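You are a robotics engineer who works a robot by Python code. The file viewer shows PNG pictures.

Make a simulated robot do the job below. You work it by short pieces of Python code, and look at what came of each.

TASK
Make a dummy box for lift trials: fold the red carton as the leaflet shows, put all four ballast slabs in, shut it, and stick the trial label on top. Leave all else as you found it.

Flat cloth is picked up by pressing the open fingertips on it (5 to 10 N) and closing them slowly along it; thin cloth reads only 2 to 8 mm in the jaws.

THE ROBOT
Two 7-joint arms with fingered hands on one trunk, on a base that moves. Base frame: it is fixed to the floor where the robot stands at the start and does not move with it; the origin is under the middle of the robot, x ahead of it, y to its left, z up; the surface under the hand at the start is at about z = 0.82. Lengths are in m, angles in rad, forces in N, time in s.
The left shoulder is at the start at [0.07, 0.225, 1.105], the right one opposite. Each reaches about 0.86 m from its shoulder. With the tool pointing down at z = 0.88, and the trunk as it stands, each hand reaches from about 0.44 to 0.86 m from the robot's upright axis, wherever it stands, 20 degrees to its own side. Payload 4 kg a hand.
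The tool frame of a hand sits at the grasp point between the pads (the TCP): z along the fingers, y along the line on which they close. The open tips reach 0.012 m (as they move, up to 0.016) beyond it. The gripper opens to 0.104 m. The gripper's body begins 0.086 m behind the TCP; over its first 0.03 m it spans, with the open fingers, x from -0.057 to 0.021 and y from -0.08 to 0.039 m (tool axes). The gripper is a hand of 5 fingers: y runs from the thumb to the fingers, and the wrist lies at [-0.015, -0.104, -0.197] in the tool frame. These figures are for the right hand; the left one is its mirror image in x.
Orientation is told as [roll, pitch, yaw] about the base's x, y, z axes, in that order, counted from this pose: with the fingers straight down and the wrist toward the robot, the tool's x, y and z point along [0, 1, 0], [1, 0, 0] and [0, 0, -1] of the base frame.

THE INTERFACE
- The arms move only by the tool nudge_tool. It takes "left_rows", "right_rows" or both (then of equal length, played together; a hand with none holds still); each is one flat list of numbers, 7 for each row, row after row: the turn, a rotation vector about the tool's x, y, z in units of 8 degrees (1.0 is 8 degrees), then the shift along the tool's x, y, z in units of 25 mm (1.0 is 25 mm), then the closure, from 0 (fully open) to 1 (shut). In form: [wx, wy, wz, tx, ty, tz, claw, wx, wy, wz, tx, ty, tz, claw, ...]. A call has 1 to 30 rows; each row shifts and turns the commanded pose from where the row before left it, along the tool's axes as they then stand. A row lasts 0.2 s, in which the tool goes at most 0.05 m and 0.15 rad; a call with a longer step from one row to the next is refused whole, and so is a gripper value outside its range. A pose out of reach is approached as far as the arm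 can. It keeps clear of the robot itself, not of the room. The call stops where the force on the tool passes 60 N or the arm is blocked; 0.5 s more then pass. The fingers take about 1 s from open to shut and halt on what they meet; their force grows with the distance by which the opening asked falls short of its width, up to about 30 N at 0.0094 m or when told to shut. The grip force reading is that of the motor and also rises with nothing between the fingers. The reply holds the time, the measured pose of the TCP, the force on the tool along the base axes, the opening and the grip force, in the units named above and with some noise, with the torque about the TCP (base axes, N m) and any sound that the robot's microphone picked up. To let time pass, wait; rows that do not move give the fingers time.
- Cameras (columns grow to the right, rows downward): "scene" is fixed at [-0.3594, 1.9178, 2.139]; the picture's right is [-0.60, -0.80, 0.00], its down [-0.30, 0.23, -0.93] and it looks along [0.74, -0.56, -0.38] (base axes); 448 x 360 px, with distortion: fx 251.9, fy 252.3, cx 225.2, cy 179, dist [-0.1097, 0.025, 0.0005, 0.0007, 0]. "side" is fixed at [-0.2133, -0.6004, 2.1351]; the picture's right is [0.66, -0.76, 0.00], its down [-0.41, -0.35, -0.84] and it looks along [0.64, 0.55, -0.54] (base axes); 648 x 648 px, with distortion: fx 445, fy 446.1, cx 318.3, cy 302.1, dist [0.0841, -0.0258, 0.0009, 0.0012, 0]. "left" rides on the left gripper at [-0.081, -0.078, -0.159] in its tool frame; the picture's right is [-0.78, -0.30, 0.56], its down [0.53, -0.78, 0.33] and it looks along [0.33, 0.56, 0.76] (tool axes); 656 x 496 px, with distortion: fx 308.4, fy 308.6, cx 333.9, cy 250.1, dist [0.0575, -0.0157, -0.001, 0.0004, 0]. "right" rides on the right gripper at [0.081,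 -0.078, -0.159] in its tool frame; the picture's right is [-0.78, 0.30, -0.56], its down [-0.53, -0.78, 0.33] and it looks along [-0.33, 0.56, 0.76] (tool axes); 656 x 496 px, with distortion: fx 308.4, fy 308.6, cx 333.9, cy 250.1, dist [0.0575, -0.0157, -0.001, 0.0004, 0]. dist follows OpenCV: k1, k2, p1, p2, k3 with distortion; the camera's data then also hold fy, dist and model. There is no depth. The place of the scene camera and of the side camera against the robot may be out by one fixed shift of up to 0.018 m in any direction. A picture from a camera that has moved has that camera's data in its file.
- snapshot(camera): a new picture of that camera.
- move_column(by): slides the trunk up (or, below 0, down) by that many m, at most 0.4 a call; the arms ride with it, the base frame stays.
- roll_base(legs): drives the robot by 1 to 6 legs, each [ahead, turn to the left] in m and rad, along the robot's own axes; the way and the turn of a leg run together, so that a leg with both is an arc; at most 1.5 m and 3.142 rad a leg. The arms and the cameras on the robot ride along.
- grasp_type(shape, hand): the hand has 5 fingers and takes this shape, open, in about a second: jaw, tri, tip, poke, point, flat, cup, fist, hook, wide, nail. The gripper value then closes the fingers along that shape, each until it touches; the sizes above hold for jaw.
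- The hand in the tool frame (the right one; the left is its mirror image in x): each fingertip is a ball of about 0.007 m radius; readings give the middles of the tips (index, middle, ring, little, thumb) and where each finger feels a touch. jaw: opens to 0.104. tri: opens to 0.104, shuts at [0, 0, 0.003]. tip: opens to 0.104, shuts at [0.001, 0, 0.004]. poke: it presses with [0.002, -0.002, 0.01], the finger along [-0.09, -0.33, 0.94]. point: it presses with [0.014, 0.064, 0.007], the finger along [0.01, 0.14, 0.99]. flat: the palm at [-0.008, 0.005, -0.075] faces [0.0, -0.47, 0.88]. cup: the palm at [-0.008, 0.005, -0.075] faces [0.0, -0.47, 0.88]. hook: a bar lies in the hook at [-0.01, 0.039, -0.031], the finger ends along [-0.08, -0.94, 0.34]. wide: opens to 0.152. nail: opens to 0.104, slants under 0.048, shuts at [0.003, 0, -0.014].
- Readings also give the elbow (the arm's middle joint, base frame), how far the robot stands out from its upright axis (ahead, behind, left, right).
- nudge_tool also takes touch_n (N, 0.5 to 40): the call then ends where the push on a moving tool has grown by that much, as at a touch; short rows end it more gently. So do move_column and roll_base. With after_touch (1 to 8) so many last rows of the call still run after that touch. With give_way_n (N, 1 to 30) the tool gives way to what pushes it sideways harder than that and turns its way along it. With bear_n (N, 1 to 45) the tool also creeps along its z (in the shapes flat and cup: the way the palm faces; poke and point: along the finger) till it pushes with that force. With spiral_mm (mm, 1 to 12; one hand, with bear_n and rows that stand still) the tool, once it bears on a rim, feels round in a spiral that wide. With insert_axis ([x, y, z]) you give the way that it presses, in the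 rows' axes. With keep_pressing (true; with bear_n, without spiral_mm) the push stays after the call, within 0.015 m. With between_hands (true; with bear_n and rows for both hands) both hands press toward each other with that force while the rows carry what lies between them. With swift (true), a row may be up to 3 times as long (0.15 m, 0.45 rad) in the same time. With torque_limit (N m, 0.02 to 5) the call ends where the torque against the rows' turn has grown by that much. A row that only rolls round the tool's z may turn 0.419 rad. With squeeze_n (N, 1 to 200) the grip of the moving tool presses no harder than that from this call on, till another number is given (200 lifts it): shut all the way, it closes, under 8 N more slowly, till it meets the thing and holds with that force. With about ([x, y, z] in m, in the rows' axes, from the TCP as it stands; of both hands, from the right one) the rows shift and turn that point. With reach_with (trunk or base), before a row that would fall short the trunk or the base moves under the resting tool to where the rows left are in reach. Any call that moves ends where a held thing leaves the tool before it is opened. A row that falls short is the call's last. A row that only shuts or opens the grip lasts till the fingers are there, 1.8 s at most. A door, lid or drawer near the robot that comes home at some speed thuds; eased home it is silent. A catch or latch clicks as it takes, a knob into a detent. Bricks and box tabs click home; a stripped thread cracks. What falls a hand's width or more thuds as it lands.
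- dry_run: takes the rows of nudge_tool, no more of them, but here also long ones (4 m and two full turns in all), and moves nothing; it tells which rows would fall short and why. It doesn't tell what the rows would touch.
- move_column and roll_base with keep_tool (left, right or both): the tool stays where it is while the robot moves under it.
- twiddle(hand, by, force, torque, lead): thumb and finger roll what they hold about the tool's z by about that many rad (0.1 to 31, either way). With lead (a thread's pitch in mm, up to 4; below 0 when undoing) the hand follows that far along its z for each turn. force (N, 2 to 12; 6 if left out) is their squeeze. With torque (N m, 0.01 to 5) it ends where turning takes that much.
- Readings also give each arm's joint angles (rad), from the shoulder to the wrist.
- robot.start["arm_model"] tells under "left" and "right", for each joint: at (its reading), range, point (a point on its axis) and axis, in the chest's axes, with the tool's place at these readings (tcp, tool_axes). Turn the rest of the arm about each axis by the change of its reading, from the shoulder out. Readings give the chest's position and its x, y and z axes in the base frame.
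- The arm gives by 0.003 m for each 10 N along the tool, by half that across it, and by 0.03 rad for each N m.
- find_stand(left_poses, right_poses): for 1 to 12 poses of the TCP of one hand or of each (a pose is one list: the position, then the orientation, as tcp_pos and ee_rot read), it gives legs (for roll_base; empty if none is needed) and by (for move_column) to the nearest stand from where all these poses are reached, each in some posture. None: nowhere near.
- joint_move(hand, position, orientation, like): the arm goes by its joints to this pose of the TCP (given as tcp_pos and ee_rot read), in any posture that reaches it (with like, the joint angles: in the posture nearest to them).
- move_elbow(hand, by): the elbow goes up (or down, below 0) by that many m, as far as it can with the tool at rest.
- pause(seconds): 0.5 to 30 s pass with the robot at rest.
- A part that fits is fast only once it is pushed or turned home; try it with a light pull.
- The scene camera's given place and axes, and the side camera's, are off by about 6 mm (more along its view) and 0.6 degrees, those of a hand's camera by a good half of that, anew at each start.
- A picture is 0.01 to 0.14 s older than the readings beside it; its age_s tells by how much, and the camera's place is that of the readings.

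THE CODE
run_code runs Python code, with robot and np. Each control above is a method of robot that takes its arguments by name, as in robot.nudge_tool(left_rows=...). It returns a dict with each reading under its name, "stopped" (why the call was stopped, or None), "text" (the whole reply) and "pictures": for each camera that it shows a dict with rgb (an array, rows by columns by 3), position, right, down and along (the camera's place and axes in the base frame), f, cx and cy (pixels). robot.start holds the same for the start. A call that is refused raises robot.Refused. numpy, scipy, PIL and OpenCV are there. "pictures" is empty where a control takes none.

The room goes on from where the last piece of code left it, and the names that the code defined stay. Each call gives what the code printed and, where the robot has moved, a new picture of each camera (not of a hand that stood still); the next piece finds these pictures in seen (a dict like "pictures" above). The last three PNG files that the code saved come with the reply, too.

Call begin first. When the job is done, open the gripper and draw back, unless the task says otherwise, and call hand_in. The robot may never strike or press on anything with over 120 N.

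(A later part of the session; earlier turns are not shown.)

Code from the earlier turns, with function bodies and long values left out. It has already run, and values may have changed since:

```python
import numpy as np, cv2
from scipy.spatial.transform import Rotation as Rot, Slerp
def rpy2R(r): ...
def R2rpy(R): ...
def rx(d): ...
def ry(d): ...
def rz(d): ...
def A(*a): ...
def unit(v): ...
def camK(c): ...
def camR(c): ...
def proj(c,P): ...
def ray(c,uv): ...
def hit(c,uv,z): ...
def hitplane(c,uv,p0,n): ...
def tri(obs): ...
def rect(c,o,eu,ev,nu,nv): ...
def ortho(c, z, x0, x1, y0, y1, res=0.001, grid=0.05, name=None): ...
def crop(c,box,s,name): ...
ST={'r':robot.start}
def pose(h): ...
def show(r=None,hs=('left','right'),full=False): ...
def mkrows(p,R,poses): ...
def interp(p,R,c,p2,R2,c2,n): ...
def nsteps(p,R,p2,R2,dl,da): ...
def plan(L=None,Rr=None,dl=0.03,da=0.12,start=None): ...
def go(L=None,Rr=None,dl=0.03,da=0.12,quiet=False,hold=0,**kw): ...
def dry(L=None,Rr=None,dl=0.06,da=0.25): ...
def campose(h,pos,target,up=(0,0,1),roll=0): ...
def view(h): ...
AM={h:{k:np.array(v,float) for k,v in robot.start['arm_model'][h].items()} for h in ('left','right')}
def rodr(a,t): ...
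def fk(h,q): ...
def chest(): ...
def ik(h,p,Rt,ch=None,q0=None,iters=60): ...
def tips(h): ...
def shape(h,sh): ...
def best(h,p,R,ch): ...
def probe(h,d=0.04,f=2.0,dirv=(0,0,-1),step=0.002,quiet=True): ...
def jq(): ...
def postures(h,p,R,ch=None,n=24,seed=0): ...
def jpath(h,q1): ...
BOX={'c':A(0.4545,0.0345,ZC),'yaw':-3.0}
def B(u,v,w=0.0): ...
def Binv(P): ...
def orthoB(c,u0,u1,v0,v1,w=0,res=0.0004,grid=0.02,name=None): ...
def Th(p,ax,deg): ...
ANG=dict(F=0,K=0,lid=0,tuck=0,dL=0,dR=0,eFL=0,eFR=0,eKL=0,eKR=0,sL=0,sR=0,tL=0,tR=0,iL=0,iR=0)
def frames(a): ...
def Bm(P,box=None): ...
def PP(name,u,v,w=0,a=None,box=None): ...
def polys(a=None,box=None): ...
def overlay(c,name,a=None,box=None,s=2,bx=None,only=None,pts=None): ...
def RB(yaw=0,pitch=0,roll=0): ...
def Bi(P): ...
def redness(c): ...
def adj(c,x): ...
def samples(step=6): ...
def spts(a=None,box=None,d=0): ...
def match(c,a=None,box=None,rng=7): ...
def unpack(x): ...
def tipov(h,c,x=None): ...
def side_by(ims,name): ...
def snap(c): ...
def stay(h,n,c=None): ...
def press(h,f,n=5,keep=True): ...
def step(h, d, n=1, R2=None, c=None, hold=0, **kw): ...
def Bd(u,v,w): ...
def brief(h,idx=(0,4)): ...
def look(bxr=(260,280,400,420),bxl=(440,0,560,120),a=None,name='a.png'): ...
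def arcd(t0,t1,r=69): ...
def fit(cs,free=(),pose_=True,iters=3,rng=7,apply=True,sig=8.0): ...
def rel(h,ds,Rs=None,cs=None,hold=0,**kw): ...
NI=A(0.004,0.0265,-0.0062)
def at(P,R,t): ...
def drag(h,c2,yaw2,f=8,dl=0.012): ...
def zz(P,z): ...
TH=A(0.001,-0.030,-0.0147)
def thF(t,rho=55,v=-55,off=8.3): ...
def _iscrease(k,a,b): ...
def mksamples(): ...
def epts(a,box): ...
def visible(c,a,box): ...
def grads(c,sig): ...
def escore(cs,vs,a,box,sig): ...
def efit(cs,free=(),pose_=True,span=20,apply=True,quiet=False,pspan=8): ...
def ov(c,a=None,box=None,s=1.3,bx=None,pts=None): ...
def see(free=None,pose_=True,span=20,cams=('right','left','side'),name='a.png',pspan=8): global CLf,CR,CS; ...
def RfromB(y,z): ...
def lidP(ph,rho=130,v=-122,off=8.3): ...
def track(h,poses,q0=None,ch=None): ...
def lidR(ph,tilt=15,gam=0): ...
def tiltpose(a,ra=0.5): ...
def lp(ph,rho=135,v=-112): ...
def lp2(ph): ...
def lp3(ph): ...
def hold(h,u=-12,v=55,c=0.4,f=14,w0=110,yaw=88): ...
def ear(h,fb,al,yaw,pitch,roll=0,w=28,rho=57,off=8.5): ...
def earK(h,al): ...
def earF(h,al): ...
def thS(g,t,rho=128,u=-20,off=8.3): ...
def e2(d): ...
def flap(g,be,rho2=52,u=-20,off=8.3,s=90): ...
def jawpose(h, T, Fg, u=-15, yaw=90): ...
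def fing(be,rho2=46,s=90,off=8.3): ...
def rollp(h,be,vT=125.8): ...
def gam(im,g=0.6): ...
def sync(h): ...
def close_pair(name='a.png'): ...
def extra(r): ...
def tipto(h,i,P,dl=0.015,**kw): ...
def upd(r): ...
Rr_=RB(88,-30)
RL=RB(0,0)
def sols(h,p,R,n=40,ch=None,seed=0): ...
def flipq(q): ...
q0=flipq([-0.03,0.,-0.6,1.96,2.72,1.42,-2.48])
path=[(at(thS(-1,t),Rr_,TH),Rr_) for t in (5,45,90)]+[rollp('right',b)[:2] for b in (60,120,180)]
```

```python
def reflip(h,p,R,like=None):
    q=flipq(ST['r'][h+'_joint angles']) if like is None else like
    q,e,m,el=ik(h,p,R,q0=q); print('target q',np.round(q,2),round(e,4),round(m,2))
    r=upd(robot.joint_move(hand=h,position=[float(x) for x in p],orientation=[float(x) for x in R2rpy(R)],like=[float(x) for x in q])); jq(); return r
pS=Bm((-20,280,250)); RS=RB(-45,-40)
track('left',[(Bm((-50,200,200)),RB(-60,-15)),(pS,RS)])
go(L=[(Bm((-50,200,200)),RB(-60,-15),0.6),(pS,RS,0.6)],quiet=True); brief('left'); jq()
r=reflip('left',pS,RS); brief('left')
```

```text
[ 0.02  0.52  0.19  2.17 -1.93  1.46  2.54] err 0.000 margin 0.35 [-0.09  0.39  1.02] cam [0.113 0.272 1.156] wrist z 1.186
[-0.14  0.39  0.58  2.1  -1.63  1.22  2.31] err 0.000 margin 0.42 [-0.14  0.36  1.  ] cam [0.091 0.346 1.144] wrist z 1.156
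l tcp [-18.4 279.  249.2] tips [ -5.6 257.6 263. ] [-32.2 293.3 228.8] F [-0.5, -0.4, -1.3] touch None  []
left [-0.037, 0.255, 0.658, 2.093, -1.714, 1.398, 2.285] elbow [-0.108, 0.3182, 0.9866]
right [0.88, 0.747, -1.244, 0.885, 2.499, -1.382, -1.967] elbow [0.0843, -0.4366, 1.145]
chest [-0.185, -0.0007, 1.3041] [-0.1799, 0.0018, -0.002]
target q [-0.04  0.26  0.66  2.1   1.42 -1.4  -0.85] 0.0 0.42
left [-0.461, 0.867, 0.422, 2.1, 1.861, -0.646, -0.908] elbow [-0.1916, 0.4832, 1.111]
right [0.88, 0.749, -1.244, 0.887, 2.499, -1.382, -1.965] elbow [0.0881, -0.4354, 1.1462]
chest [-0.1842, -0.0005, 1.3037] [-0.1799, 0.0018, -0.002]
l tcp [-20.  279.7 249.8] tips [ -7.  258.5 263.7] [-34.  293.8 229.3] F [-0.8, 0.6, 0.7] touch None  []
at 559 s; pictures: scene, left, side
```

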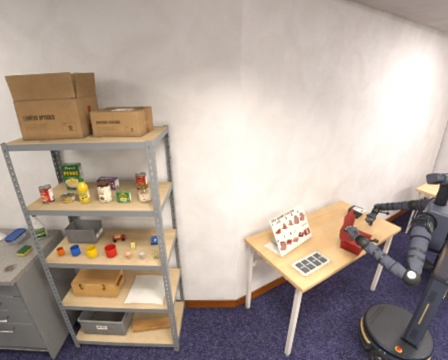

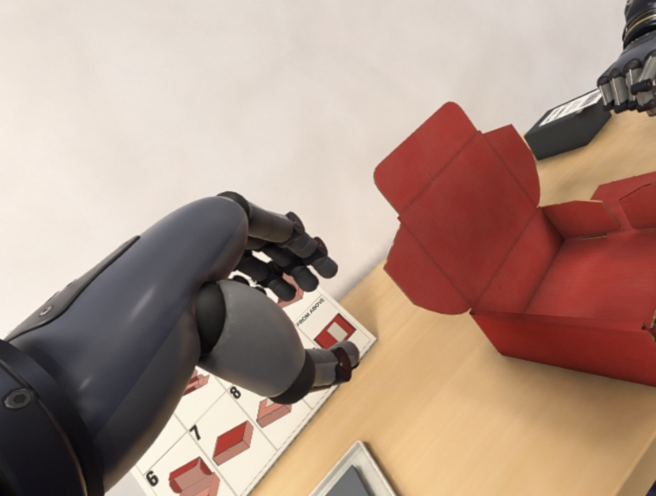

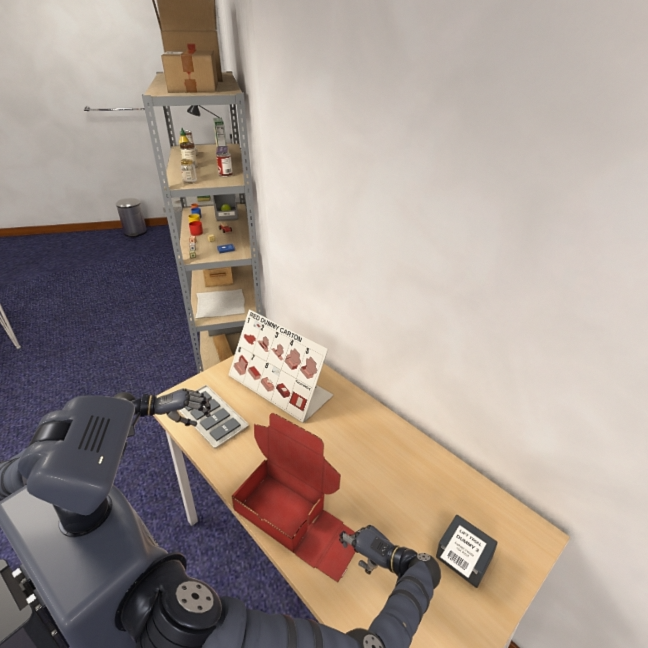

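```python
def gosafe(L=None,Rr=None,**kw):
    out=plan(L,Rr,0.06,0.25)
    a={h+'_rows':mkrows(*pose(h),out[h][:30]) for h in out}
    t=robot.dry_run(**a)['text']
    if not t.startswith('every row is in reach'):
        print('NOT RUN:',t.split('\n')[0]); raise RuntimeError('out of reach')
    return go(L=L,Rr=Rr,quiet=True,**kw)
RL=RB(0,0)
gosafe(L=[(Bm((-60,150,170)),RB(-25,-20),0.6),(Bm((-77,22,105)),RL,0.6)]); brief('left'); jq()
see(['K','F'],pose_=True,span=4,pspan=5)
p,R=pose('left')
gosafe(L=[(Bm((-77.3,22,42)),RB(0,0),0.6)],dl=0.015); brief('left',(0,1,2,3,4))
```

```text
l tcp [-78.4  23.  104.9] tips [-51.   17.1  99.8] [-106.8   23.2  102.1] F [-0.3, -0.4, 0.6] touch None  []
left [0.11, 0.079, -0.695, 2.094, -0.339, -1.669, 0.721] elbow [-0.0642, 0.2373, 0.977]
right [0.878, 0.747, -1.244, 0.881, 2.499, -1.382, -1.969] elbow [0.086, -0.4331, 1.1477]
chest [-0.1846, -0.0, 1.305] [-0.1799, 0.0017, -0.002]
efit d [0.8 0.8] 0.01 {'K': 85.1, 'F': 89.6} box [0.3218 0.0349] 6.74
l tcp [-75.   20.9  41.4] tips [-47.7  15.   36.4] [-48.   32.5  37.5] [-46.4  48.7  40.2] [-44.9  62.9  53.3] [-103.4   21.2   38.6] F [-0.3, 0.2, -0.6] touch None  []
at 563 s; pictures: scene, left, side, a.png
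```

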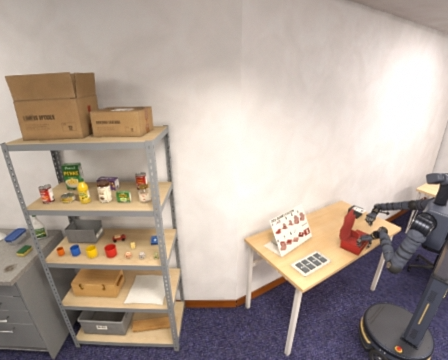

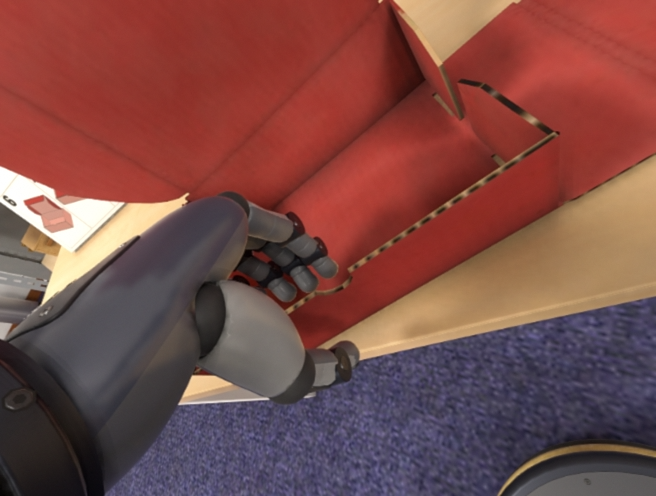

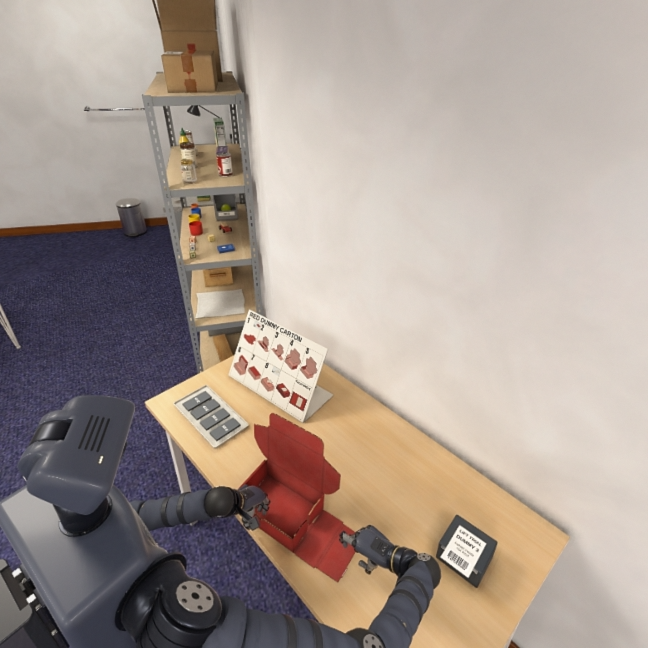

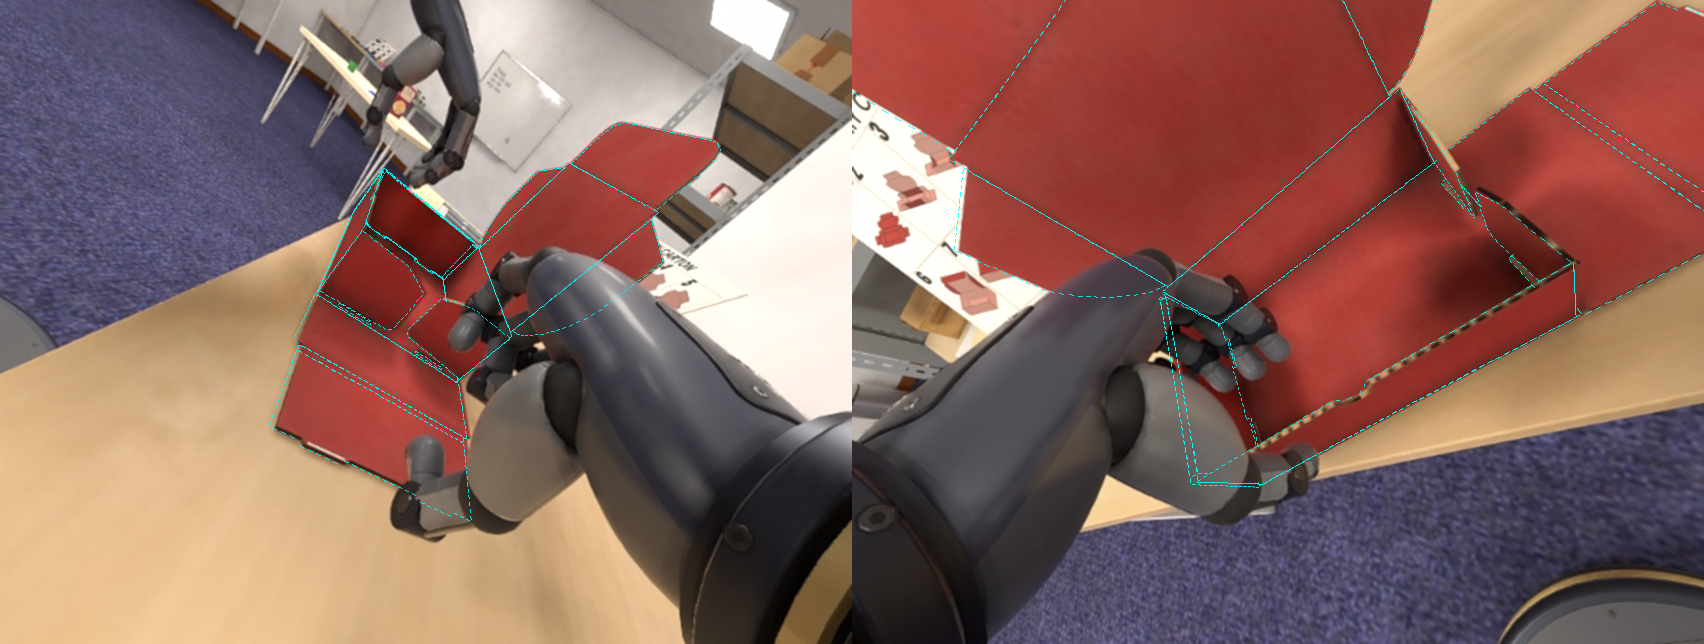

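```python
r=step('left',Bd(-1.5,0,0),4,c=0.9,hold=1,squeeze_n=12); brief('left')
r=upd(robot.nudge_tool(left_rows=stay('left',3,1.0),squeeze_n=12)); brief('left'); print(r['left_width'],r['left_grip_force'])
r=step('left',A(0.035,0,0.001),7,hold=1); brief('left')
BOX['c']=BOX['c']+A(0.035,0,0)
see(['K','F'],pose_=True,span=4,pspan=14)
```

```text
l tcp [-77.9  22.7  41.1] tips [-65.8  16.6  37.3] [-89.7  22.4  37.8] F [0.1, -0.2, -0.2] touch None  []
l tcp [-77.9  22.6  41. ] tips [-71.3  16.5  36.8] [-83.8  21.7  38.6] F [0.14, -0.06, -0.07] touch [[-0.0055, 0.0033, 0.0035], [0.0113, 0.0002, 0.0038], [0.0269, 0.0002, 0.0013], None, [0.0002, -0.0004, 0.0018]]  []
0.0 11.5
l tcp [-42.4  18.   42.4] tips [-35.7  11.4  38.1] [-49.5  17.2  38.8] F [0.2, 0.4, -0.1] touch [[-0.0069, 0.0018, 0.0036], [0.0105, 0.0004, 0.0033], [0.0272, -0.0018, 0.0001], None, [-0.0003, -0.0019, 0.0029]]  []
efit d [ 2.2 10.2] 7.69 {'K': 84.1, 'F': 87.9} box [0.3577 0.0453] 14.42
at 570 s; pictures: scene, left, side, a.png
```

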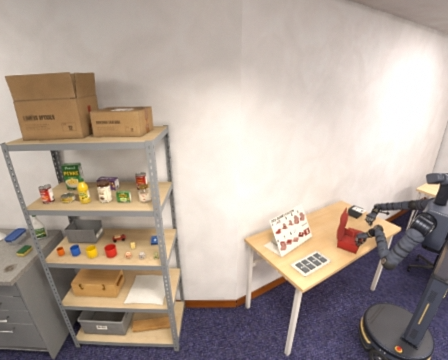

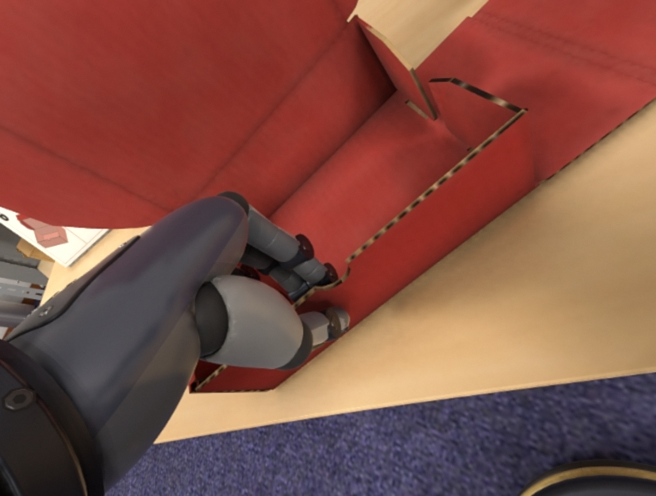

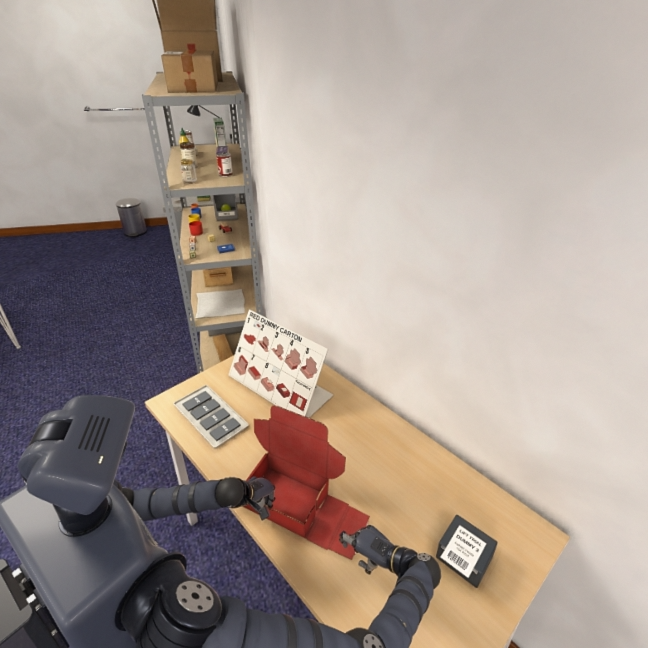

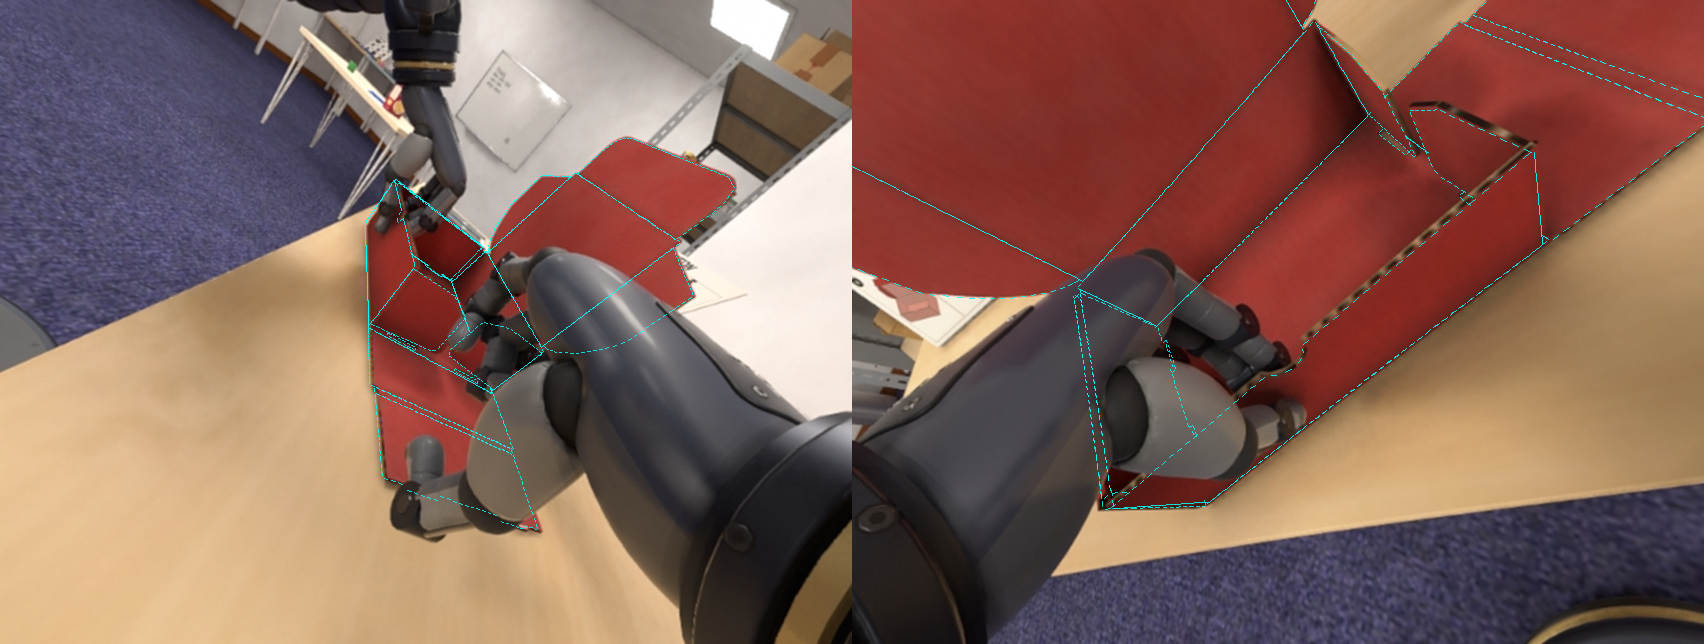

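```python
def rigid(h,Rw,piv,d=(0,0,0),n=6,**kw):
    p,R=pose(h); w=Rot.from_matrix(Rw).as_rotvec(); ds=[];Rs=[]
    for k in range(1,n+1):
        Q=Rot.from_rotvec(w*k/n).as_matrix(); ds.append(piv+Q@(p-piv)-p+np.asarray(d)*k/n); Rs.append(Q@R)
    return rel(h,ds,Rs,**kw)
piv=pose('left')[0].copy()
r=rigid('left',rz(-15),piv,n=8,hold=1); brief('left')
BOX['c']=A(*(piv+rz(-15)@(BOX['c']-piv))[:2],BOX['c'][2]); BOX['yaw']-=15
see(['K','F'],pose_=True,span=4,pspan=10)
BOX0=dict(BOX)
ax=Bd(0,1000,0); TILT=Rot.from_rotvec(ax*np.radians(12)).as_matrix(); pivB=Bm((78,0,-1))
r=rigid('left',TILT,pivB,n=8,hold=1); brief('left'); jq()
see()
```

```text
l tcp [-76.8  22.3  42.5] tips [-70.7  15.6  37.3] [-83.1  24.   39.5] F [0.7, 0.0, 0.2] touch [[-0.0062, 0.0037, 0.0053], [0.0086, -0.0003, 0.0037], None, None, [0.0011, -0.0007, 0.0026]]  []
efit d [6.6 9.8] 6.39 {'K': 85.4, 'F': 85.7} box [0.361  0.0344] 5.81
l tcp [-69.6  20.4  74.6] tips [-65.7  12.1  69.8] [-76.5  22.2  73.2] F [-0.1, 0.3, -0.7] touch [[-0.0076, 0.003, 0.0052], [0.0086, 0.001, 0.0038], [0.0264, -0.0036, -0.0008], None, [-0.0003, -0.002, 0.003]]  []
left [0.426, 0.272, -0.761, 1.834, 0.264, -1.564, 0.689] elbow [0.0288, 0.3004, 1.0157]
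right [0.88, 0.747, -1.244, 0.883, 2.499, -1.382, -1.969] elbow [0.0866, -0.4389, 1.1466]
chest [-0.1843, -0.0002, 1.3037] [-0.1799, 0.0017, -0.002]
at 574 s; pictures: scene, left, side, a.png
```

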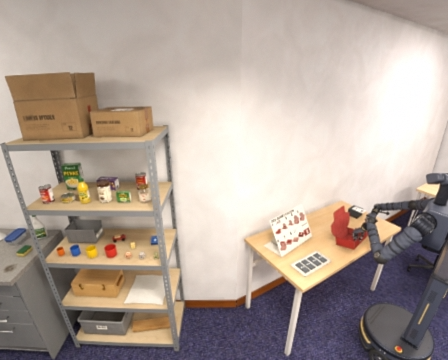

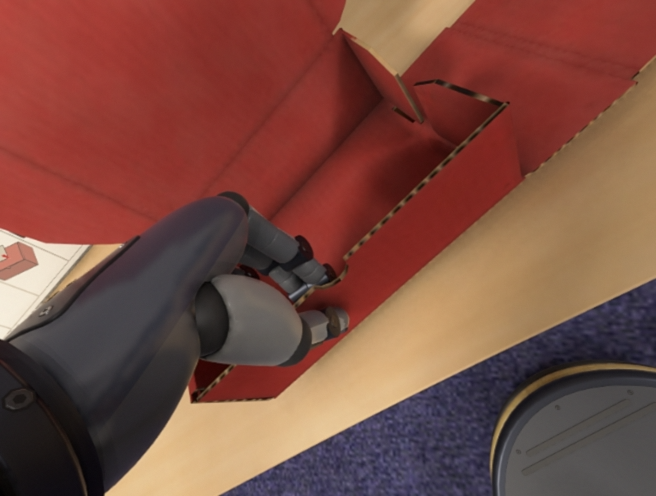

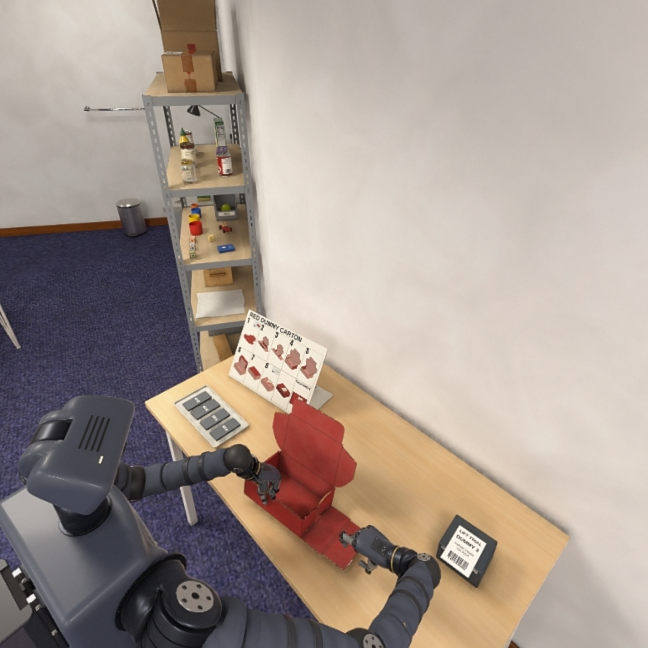

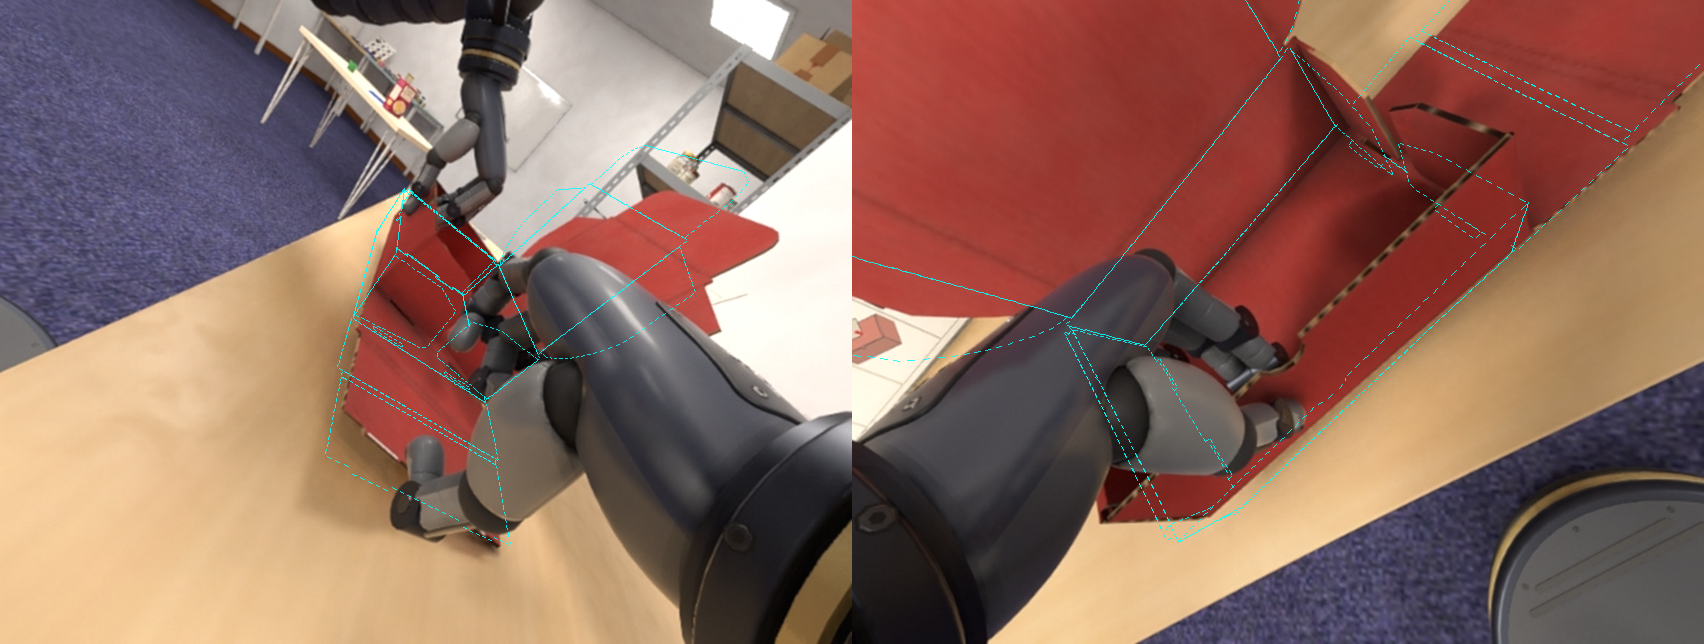

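```python
Rr_=RB(88,-30)
gosafe(Rr=[(at(Bm((-28,-285,40)),Rr_,TH),Rr_,0.56),(at(Bm((-28,-285,18)),Rr_,TH),Rr_,0.56)],dl=0.02); brief('right')
r=probe('right',0.02,2.0); brief('right')
r=step('right',A(0,0,0.0025),1,hold=1); brief('right')
see()
```

```text
r tcp [ -23.2 -251.7   20.5] tips [ -23.2 -233.    46.7] [ -25.7 -285.3   18.2] F [0.1, 0.0, 0.2] touch None  []
r tcp [ -23.9 -252.7   13.8] tips [ -23.9 -233.9   40. ] [ -26.1 -286.8   11.4] F [-0.4, 0.1, 0.6] touch [None, None, None, None, [-0.0006, -0.0557, -0.0137]] stopped in row 6 (right hand): the force on the tool changed by as much as was asked; the commanded pose now lies on the row's line, as far along as the tool got []
r tcp [ -25.1 -252.5   16.9] tips [ -25.1 -233.8   43.1] [ -27.4 -286.7   14.5] F [-0.1, 0.3, -0.9] touch None  []
at 577 s; pictures: scene, right, side, a.png
```

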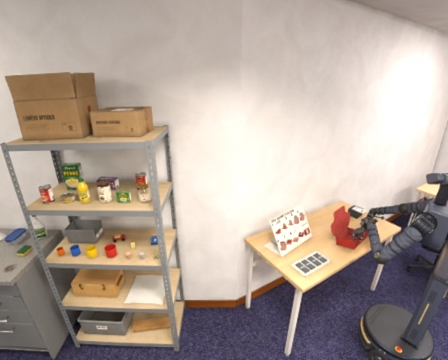

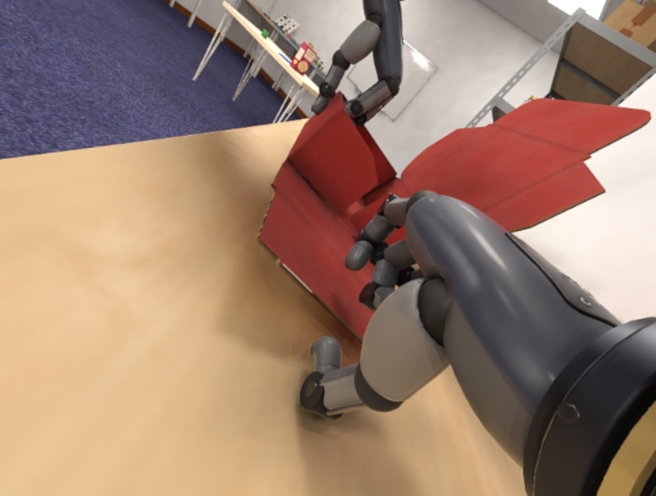

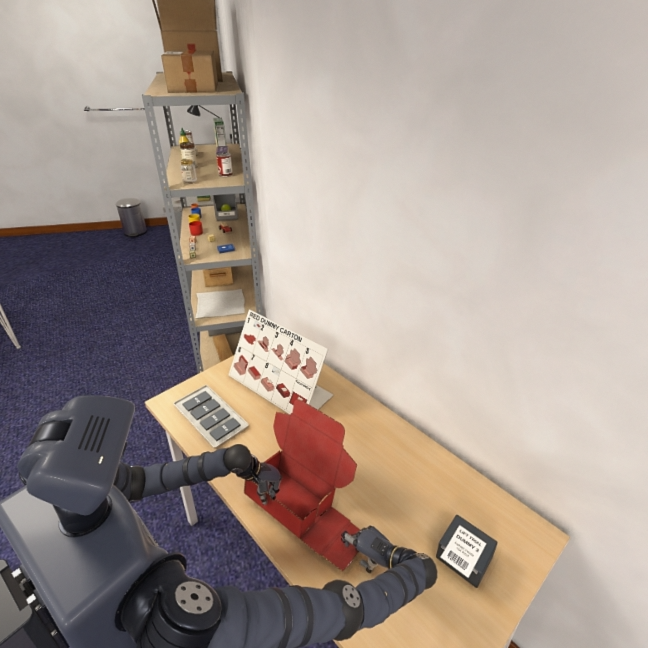

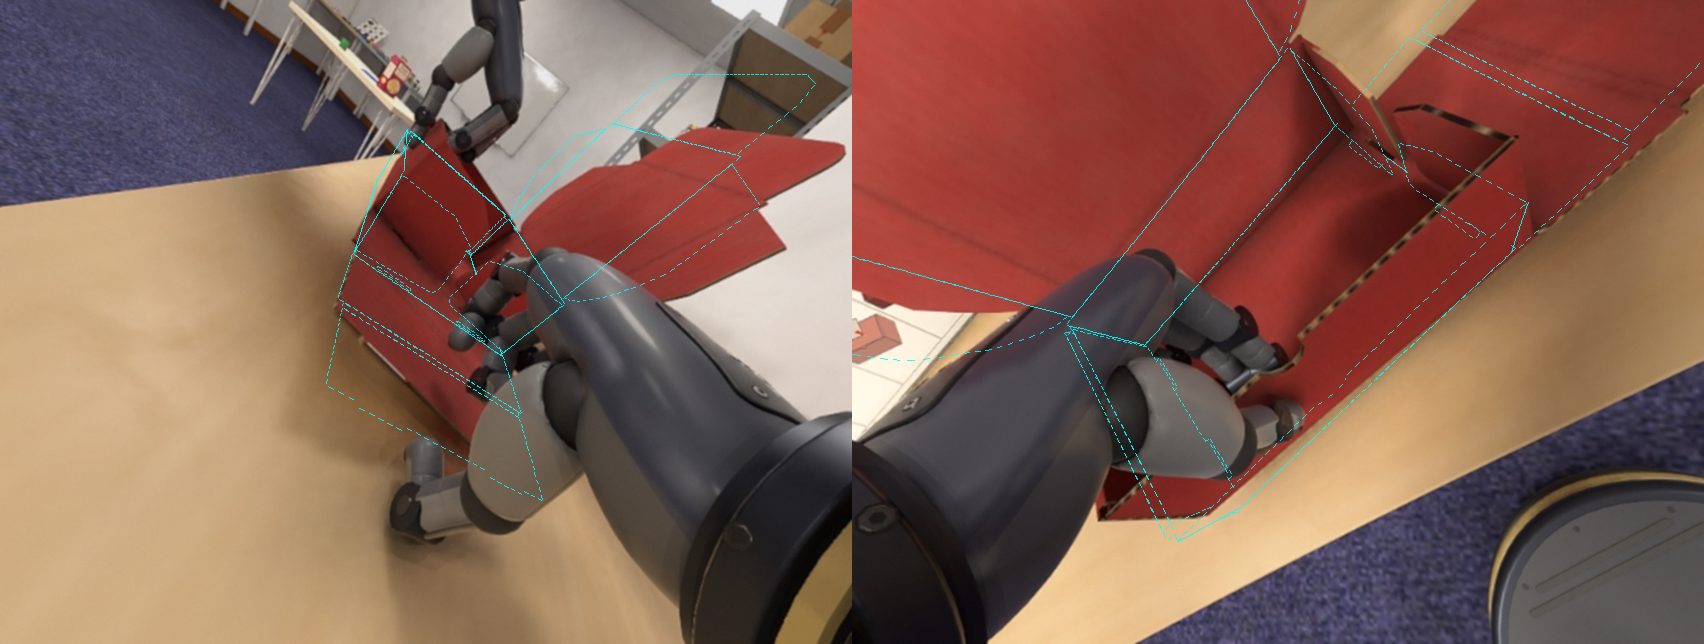

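```python
tipto('right',4,(-42,-280,13.5),dl=0.008); brief('right')
tipto('right',4,(-42,-243,13.5),dl=0.005); brief('right')
see(name='b.png')
r=step('right',A(0,0,0.014),3,hold=1); brief('right')
r=rigid('left',TILT.T,pivB,n=8,hold=1); brief('left'); brief('right')
ANG.update(sR=8)
see(['K','F','sR','iR'],pose_=True,span=6,pspan=10)
```

```text
r tcp [ -38.1 -246.7   15.3] tips [ -38.  -227.9   41.5] [ -40.4 -280.9   12.9] F [0.2, -0.7, 0.0] touch None  []
r tcp [ -39.7 -207.5   16.9] tips [ -39.7 -188.8   43.1] [ -41.9 -241.5   13.2] F [1.0, -2.4, -0.3] touch [None, None, None, None, [-0.0034, -0.0416, -0.0307]]  []
r tcp [ -41.5 -208.1   30.4] tips [ -41.5 -189.3   56.6] [ -43.4 -241.5   29.1] F [0.0, -3.6, -1.1] touch [None, None, None, None, [-0.0032, -0.041, -0.0309]]  []
l tcp [-81.5  20.1  44.3] tips [-77.3  11.   40.4] [-87.9  21.9  41.5] F [0.6, 0.3, 0.7] touch [[-0.0069, 0.0033, 0.0035], [0.0102, -0.0003, 0.0045], [0.0262, -0.0046, -0.0016], None, [0.0015, -0.0018, 0.0028]]  []
r tcp [ -41.3 -208.    30.1] tips [ -41.2 -189.2   56.3] [ -43.3 -241.4   28.8] F [-0.2, -0.2, -0.7] touch [None, None, None, None, [0.0008, -0.0242, -0.0182]]  []
efit d [-4.8 -5.7] -3.31 {'K': 86.4, 'F': 88.8, 'sR': 14.8, 'iR': 4.3} box [0.3569 0.0282] 2.51
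at 584 s; pictures: scene, right, left, side, b.png, a.png
```

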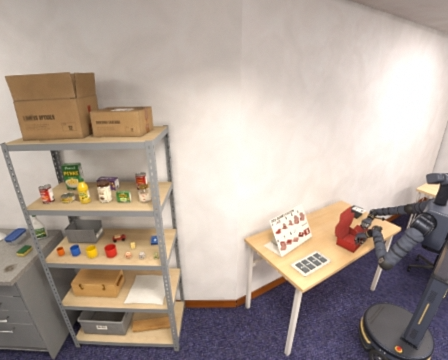

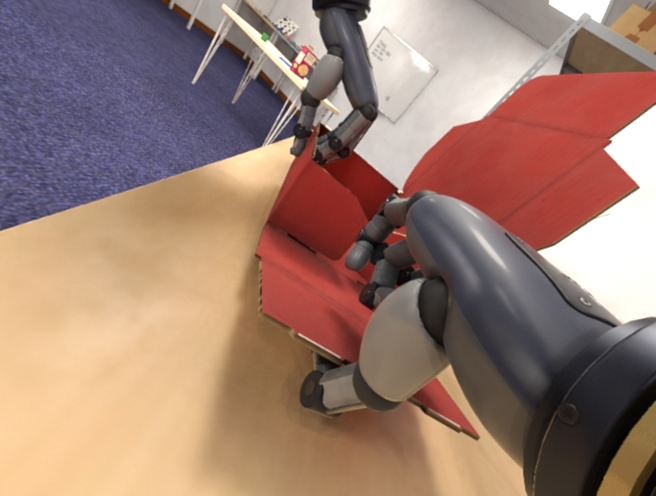

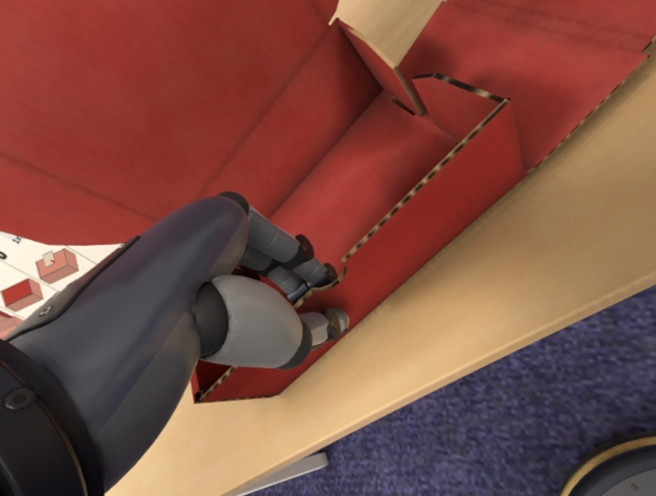

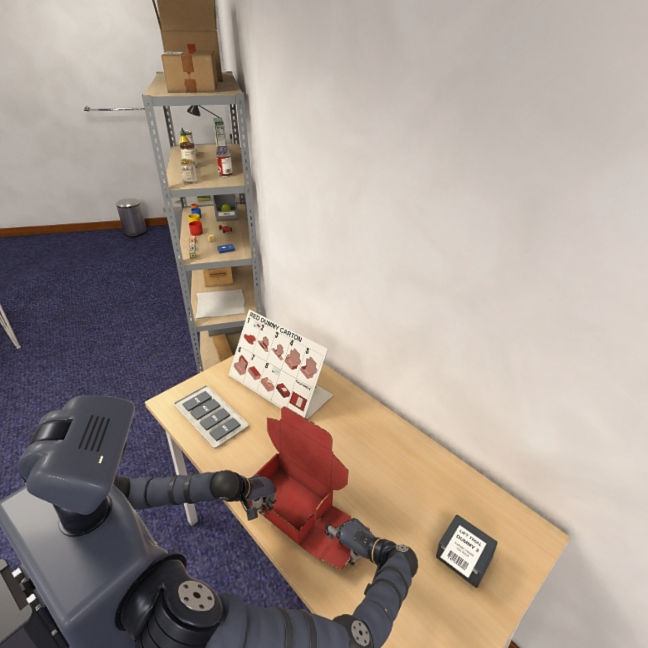

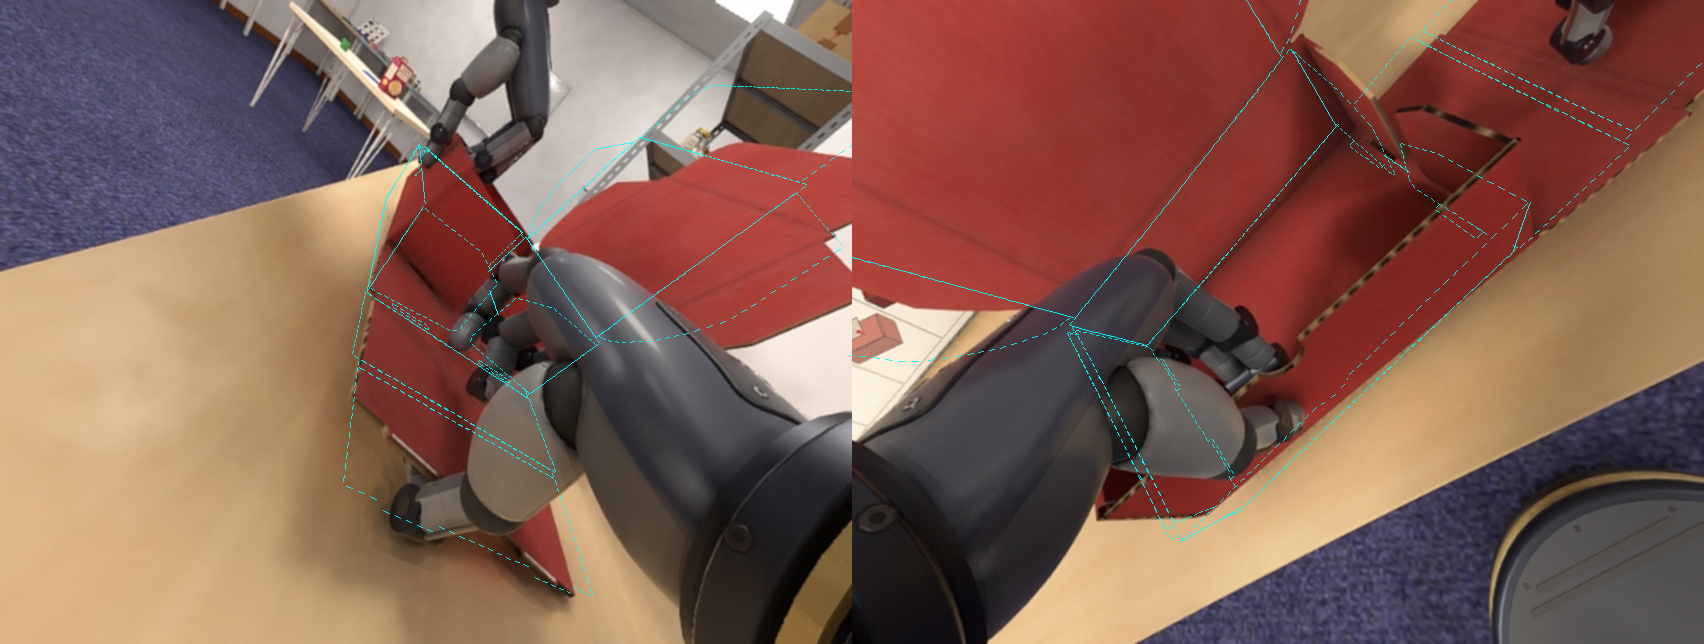

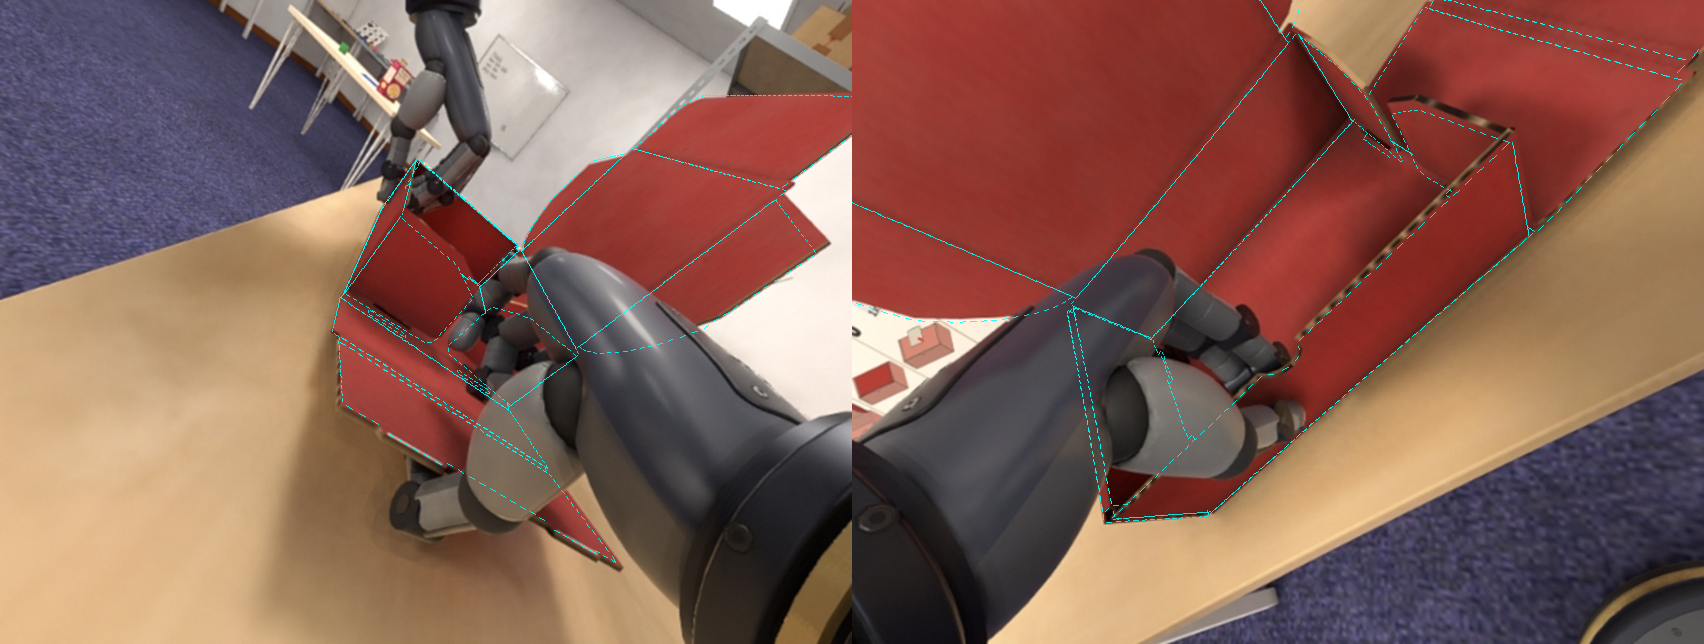

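```python
r=step('left',A(0,0,-0.002),1,hold=1); brief('left')
r=upd(robot.nudge_tool(left_rows=stay('left',4,0.7),squeeze_n=200)); brief('left')
p,R=pose('left')
gosafe(L=[(p+A(0,0,0.065),R,0.65),(Bm((-45,40,125)),RB(-45,0),0.5),(Bm((-12,50,110)),RB(-88,0),0.4)],dl=0.02); brief('left'); brief('right')
see(['K','F','sR'],pose_=True,span=6,pspan=8,name='b.png')
hold('left',u=-12,v=50,f=18); brief('right')
see(['K','F','sR','iR','eFR','eKR','dR'],pose_=True,span=8,pspan=8)
```

```text
l tcp [-79.5  21.8  41.6] tips [-74.8  12.9  37.7] [-86.   23.3  38.8] F [1.6, -0.9, 2.4] touch [[-0.0084, 0.0025, 0.0033], [0.0095, -0.0008, 0.0039], [0.0258, -0.0043, -0.0008], None, [0.001, -0.002, 0.0033]]  []
l tcp [-80.6  21.4  39.3] tips [-58.8  10.4  35.2] [-103.7   25.5   36.3] F [0.23, 0.0, 0.73] touch None  []
l tcp [-11.   51.9 111.9] tips [-15.1  13.8 108. ] [-13.   90.8 108.4] F [-0.5, -0.1, 0.1] touch None  []
r tcp [ -24.7 -204.1   30.2] tips [ -25.7 -185.4   56.4] [ -25.8 -238.2   26.8] F [0.3, 0.5, -0.7] touch None  []
efit d [-1.3  5.2] -0.09 {'K': 87.2, 'F': 84.5, 'sR': 13.2} box [0.3553 0.0333] 2.42
l tcp [-10.7  48.9  12.1] tips [-15.9  11.8   8.1] [-12.1  88.8   9.2] F [-1.44, 0.86, 14.87] touch [[-0.0095, 0.0403, 0.0118], [0.0077, 0.0374, 0.0125], None, None, [-0.0041, -0.045, 0.0107]]  []
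r tcp [ -23.9 -210.3   29.9] tips [ -25.  -191.6   56.1] [ -23.6 -244.5   27.7] F [0.3, 0.12, -0.9] touch [None, None, None, None, [0.0011, -0.0254, -0.0193]]  []
efit d [-0.5 -4.4] -0.05 {'K': 85.3, 'F': 89.7, 'sR': 15.8, 'iR': 4.3, 'eFR': 91.0, 'eKR': 93.7, 'dR': 4.5} box [0.355  0.0289] 2.37
at 594 s; pictures: scene, left, side, b.png, a.png
```

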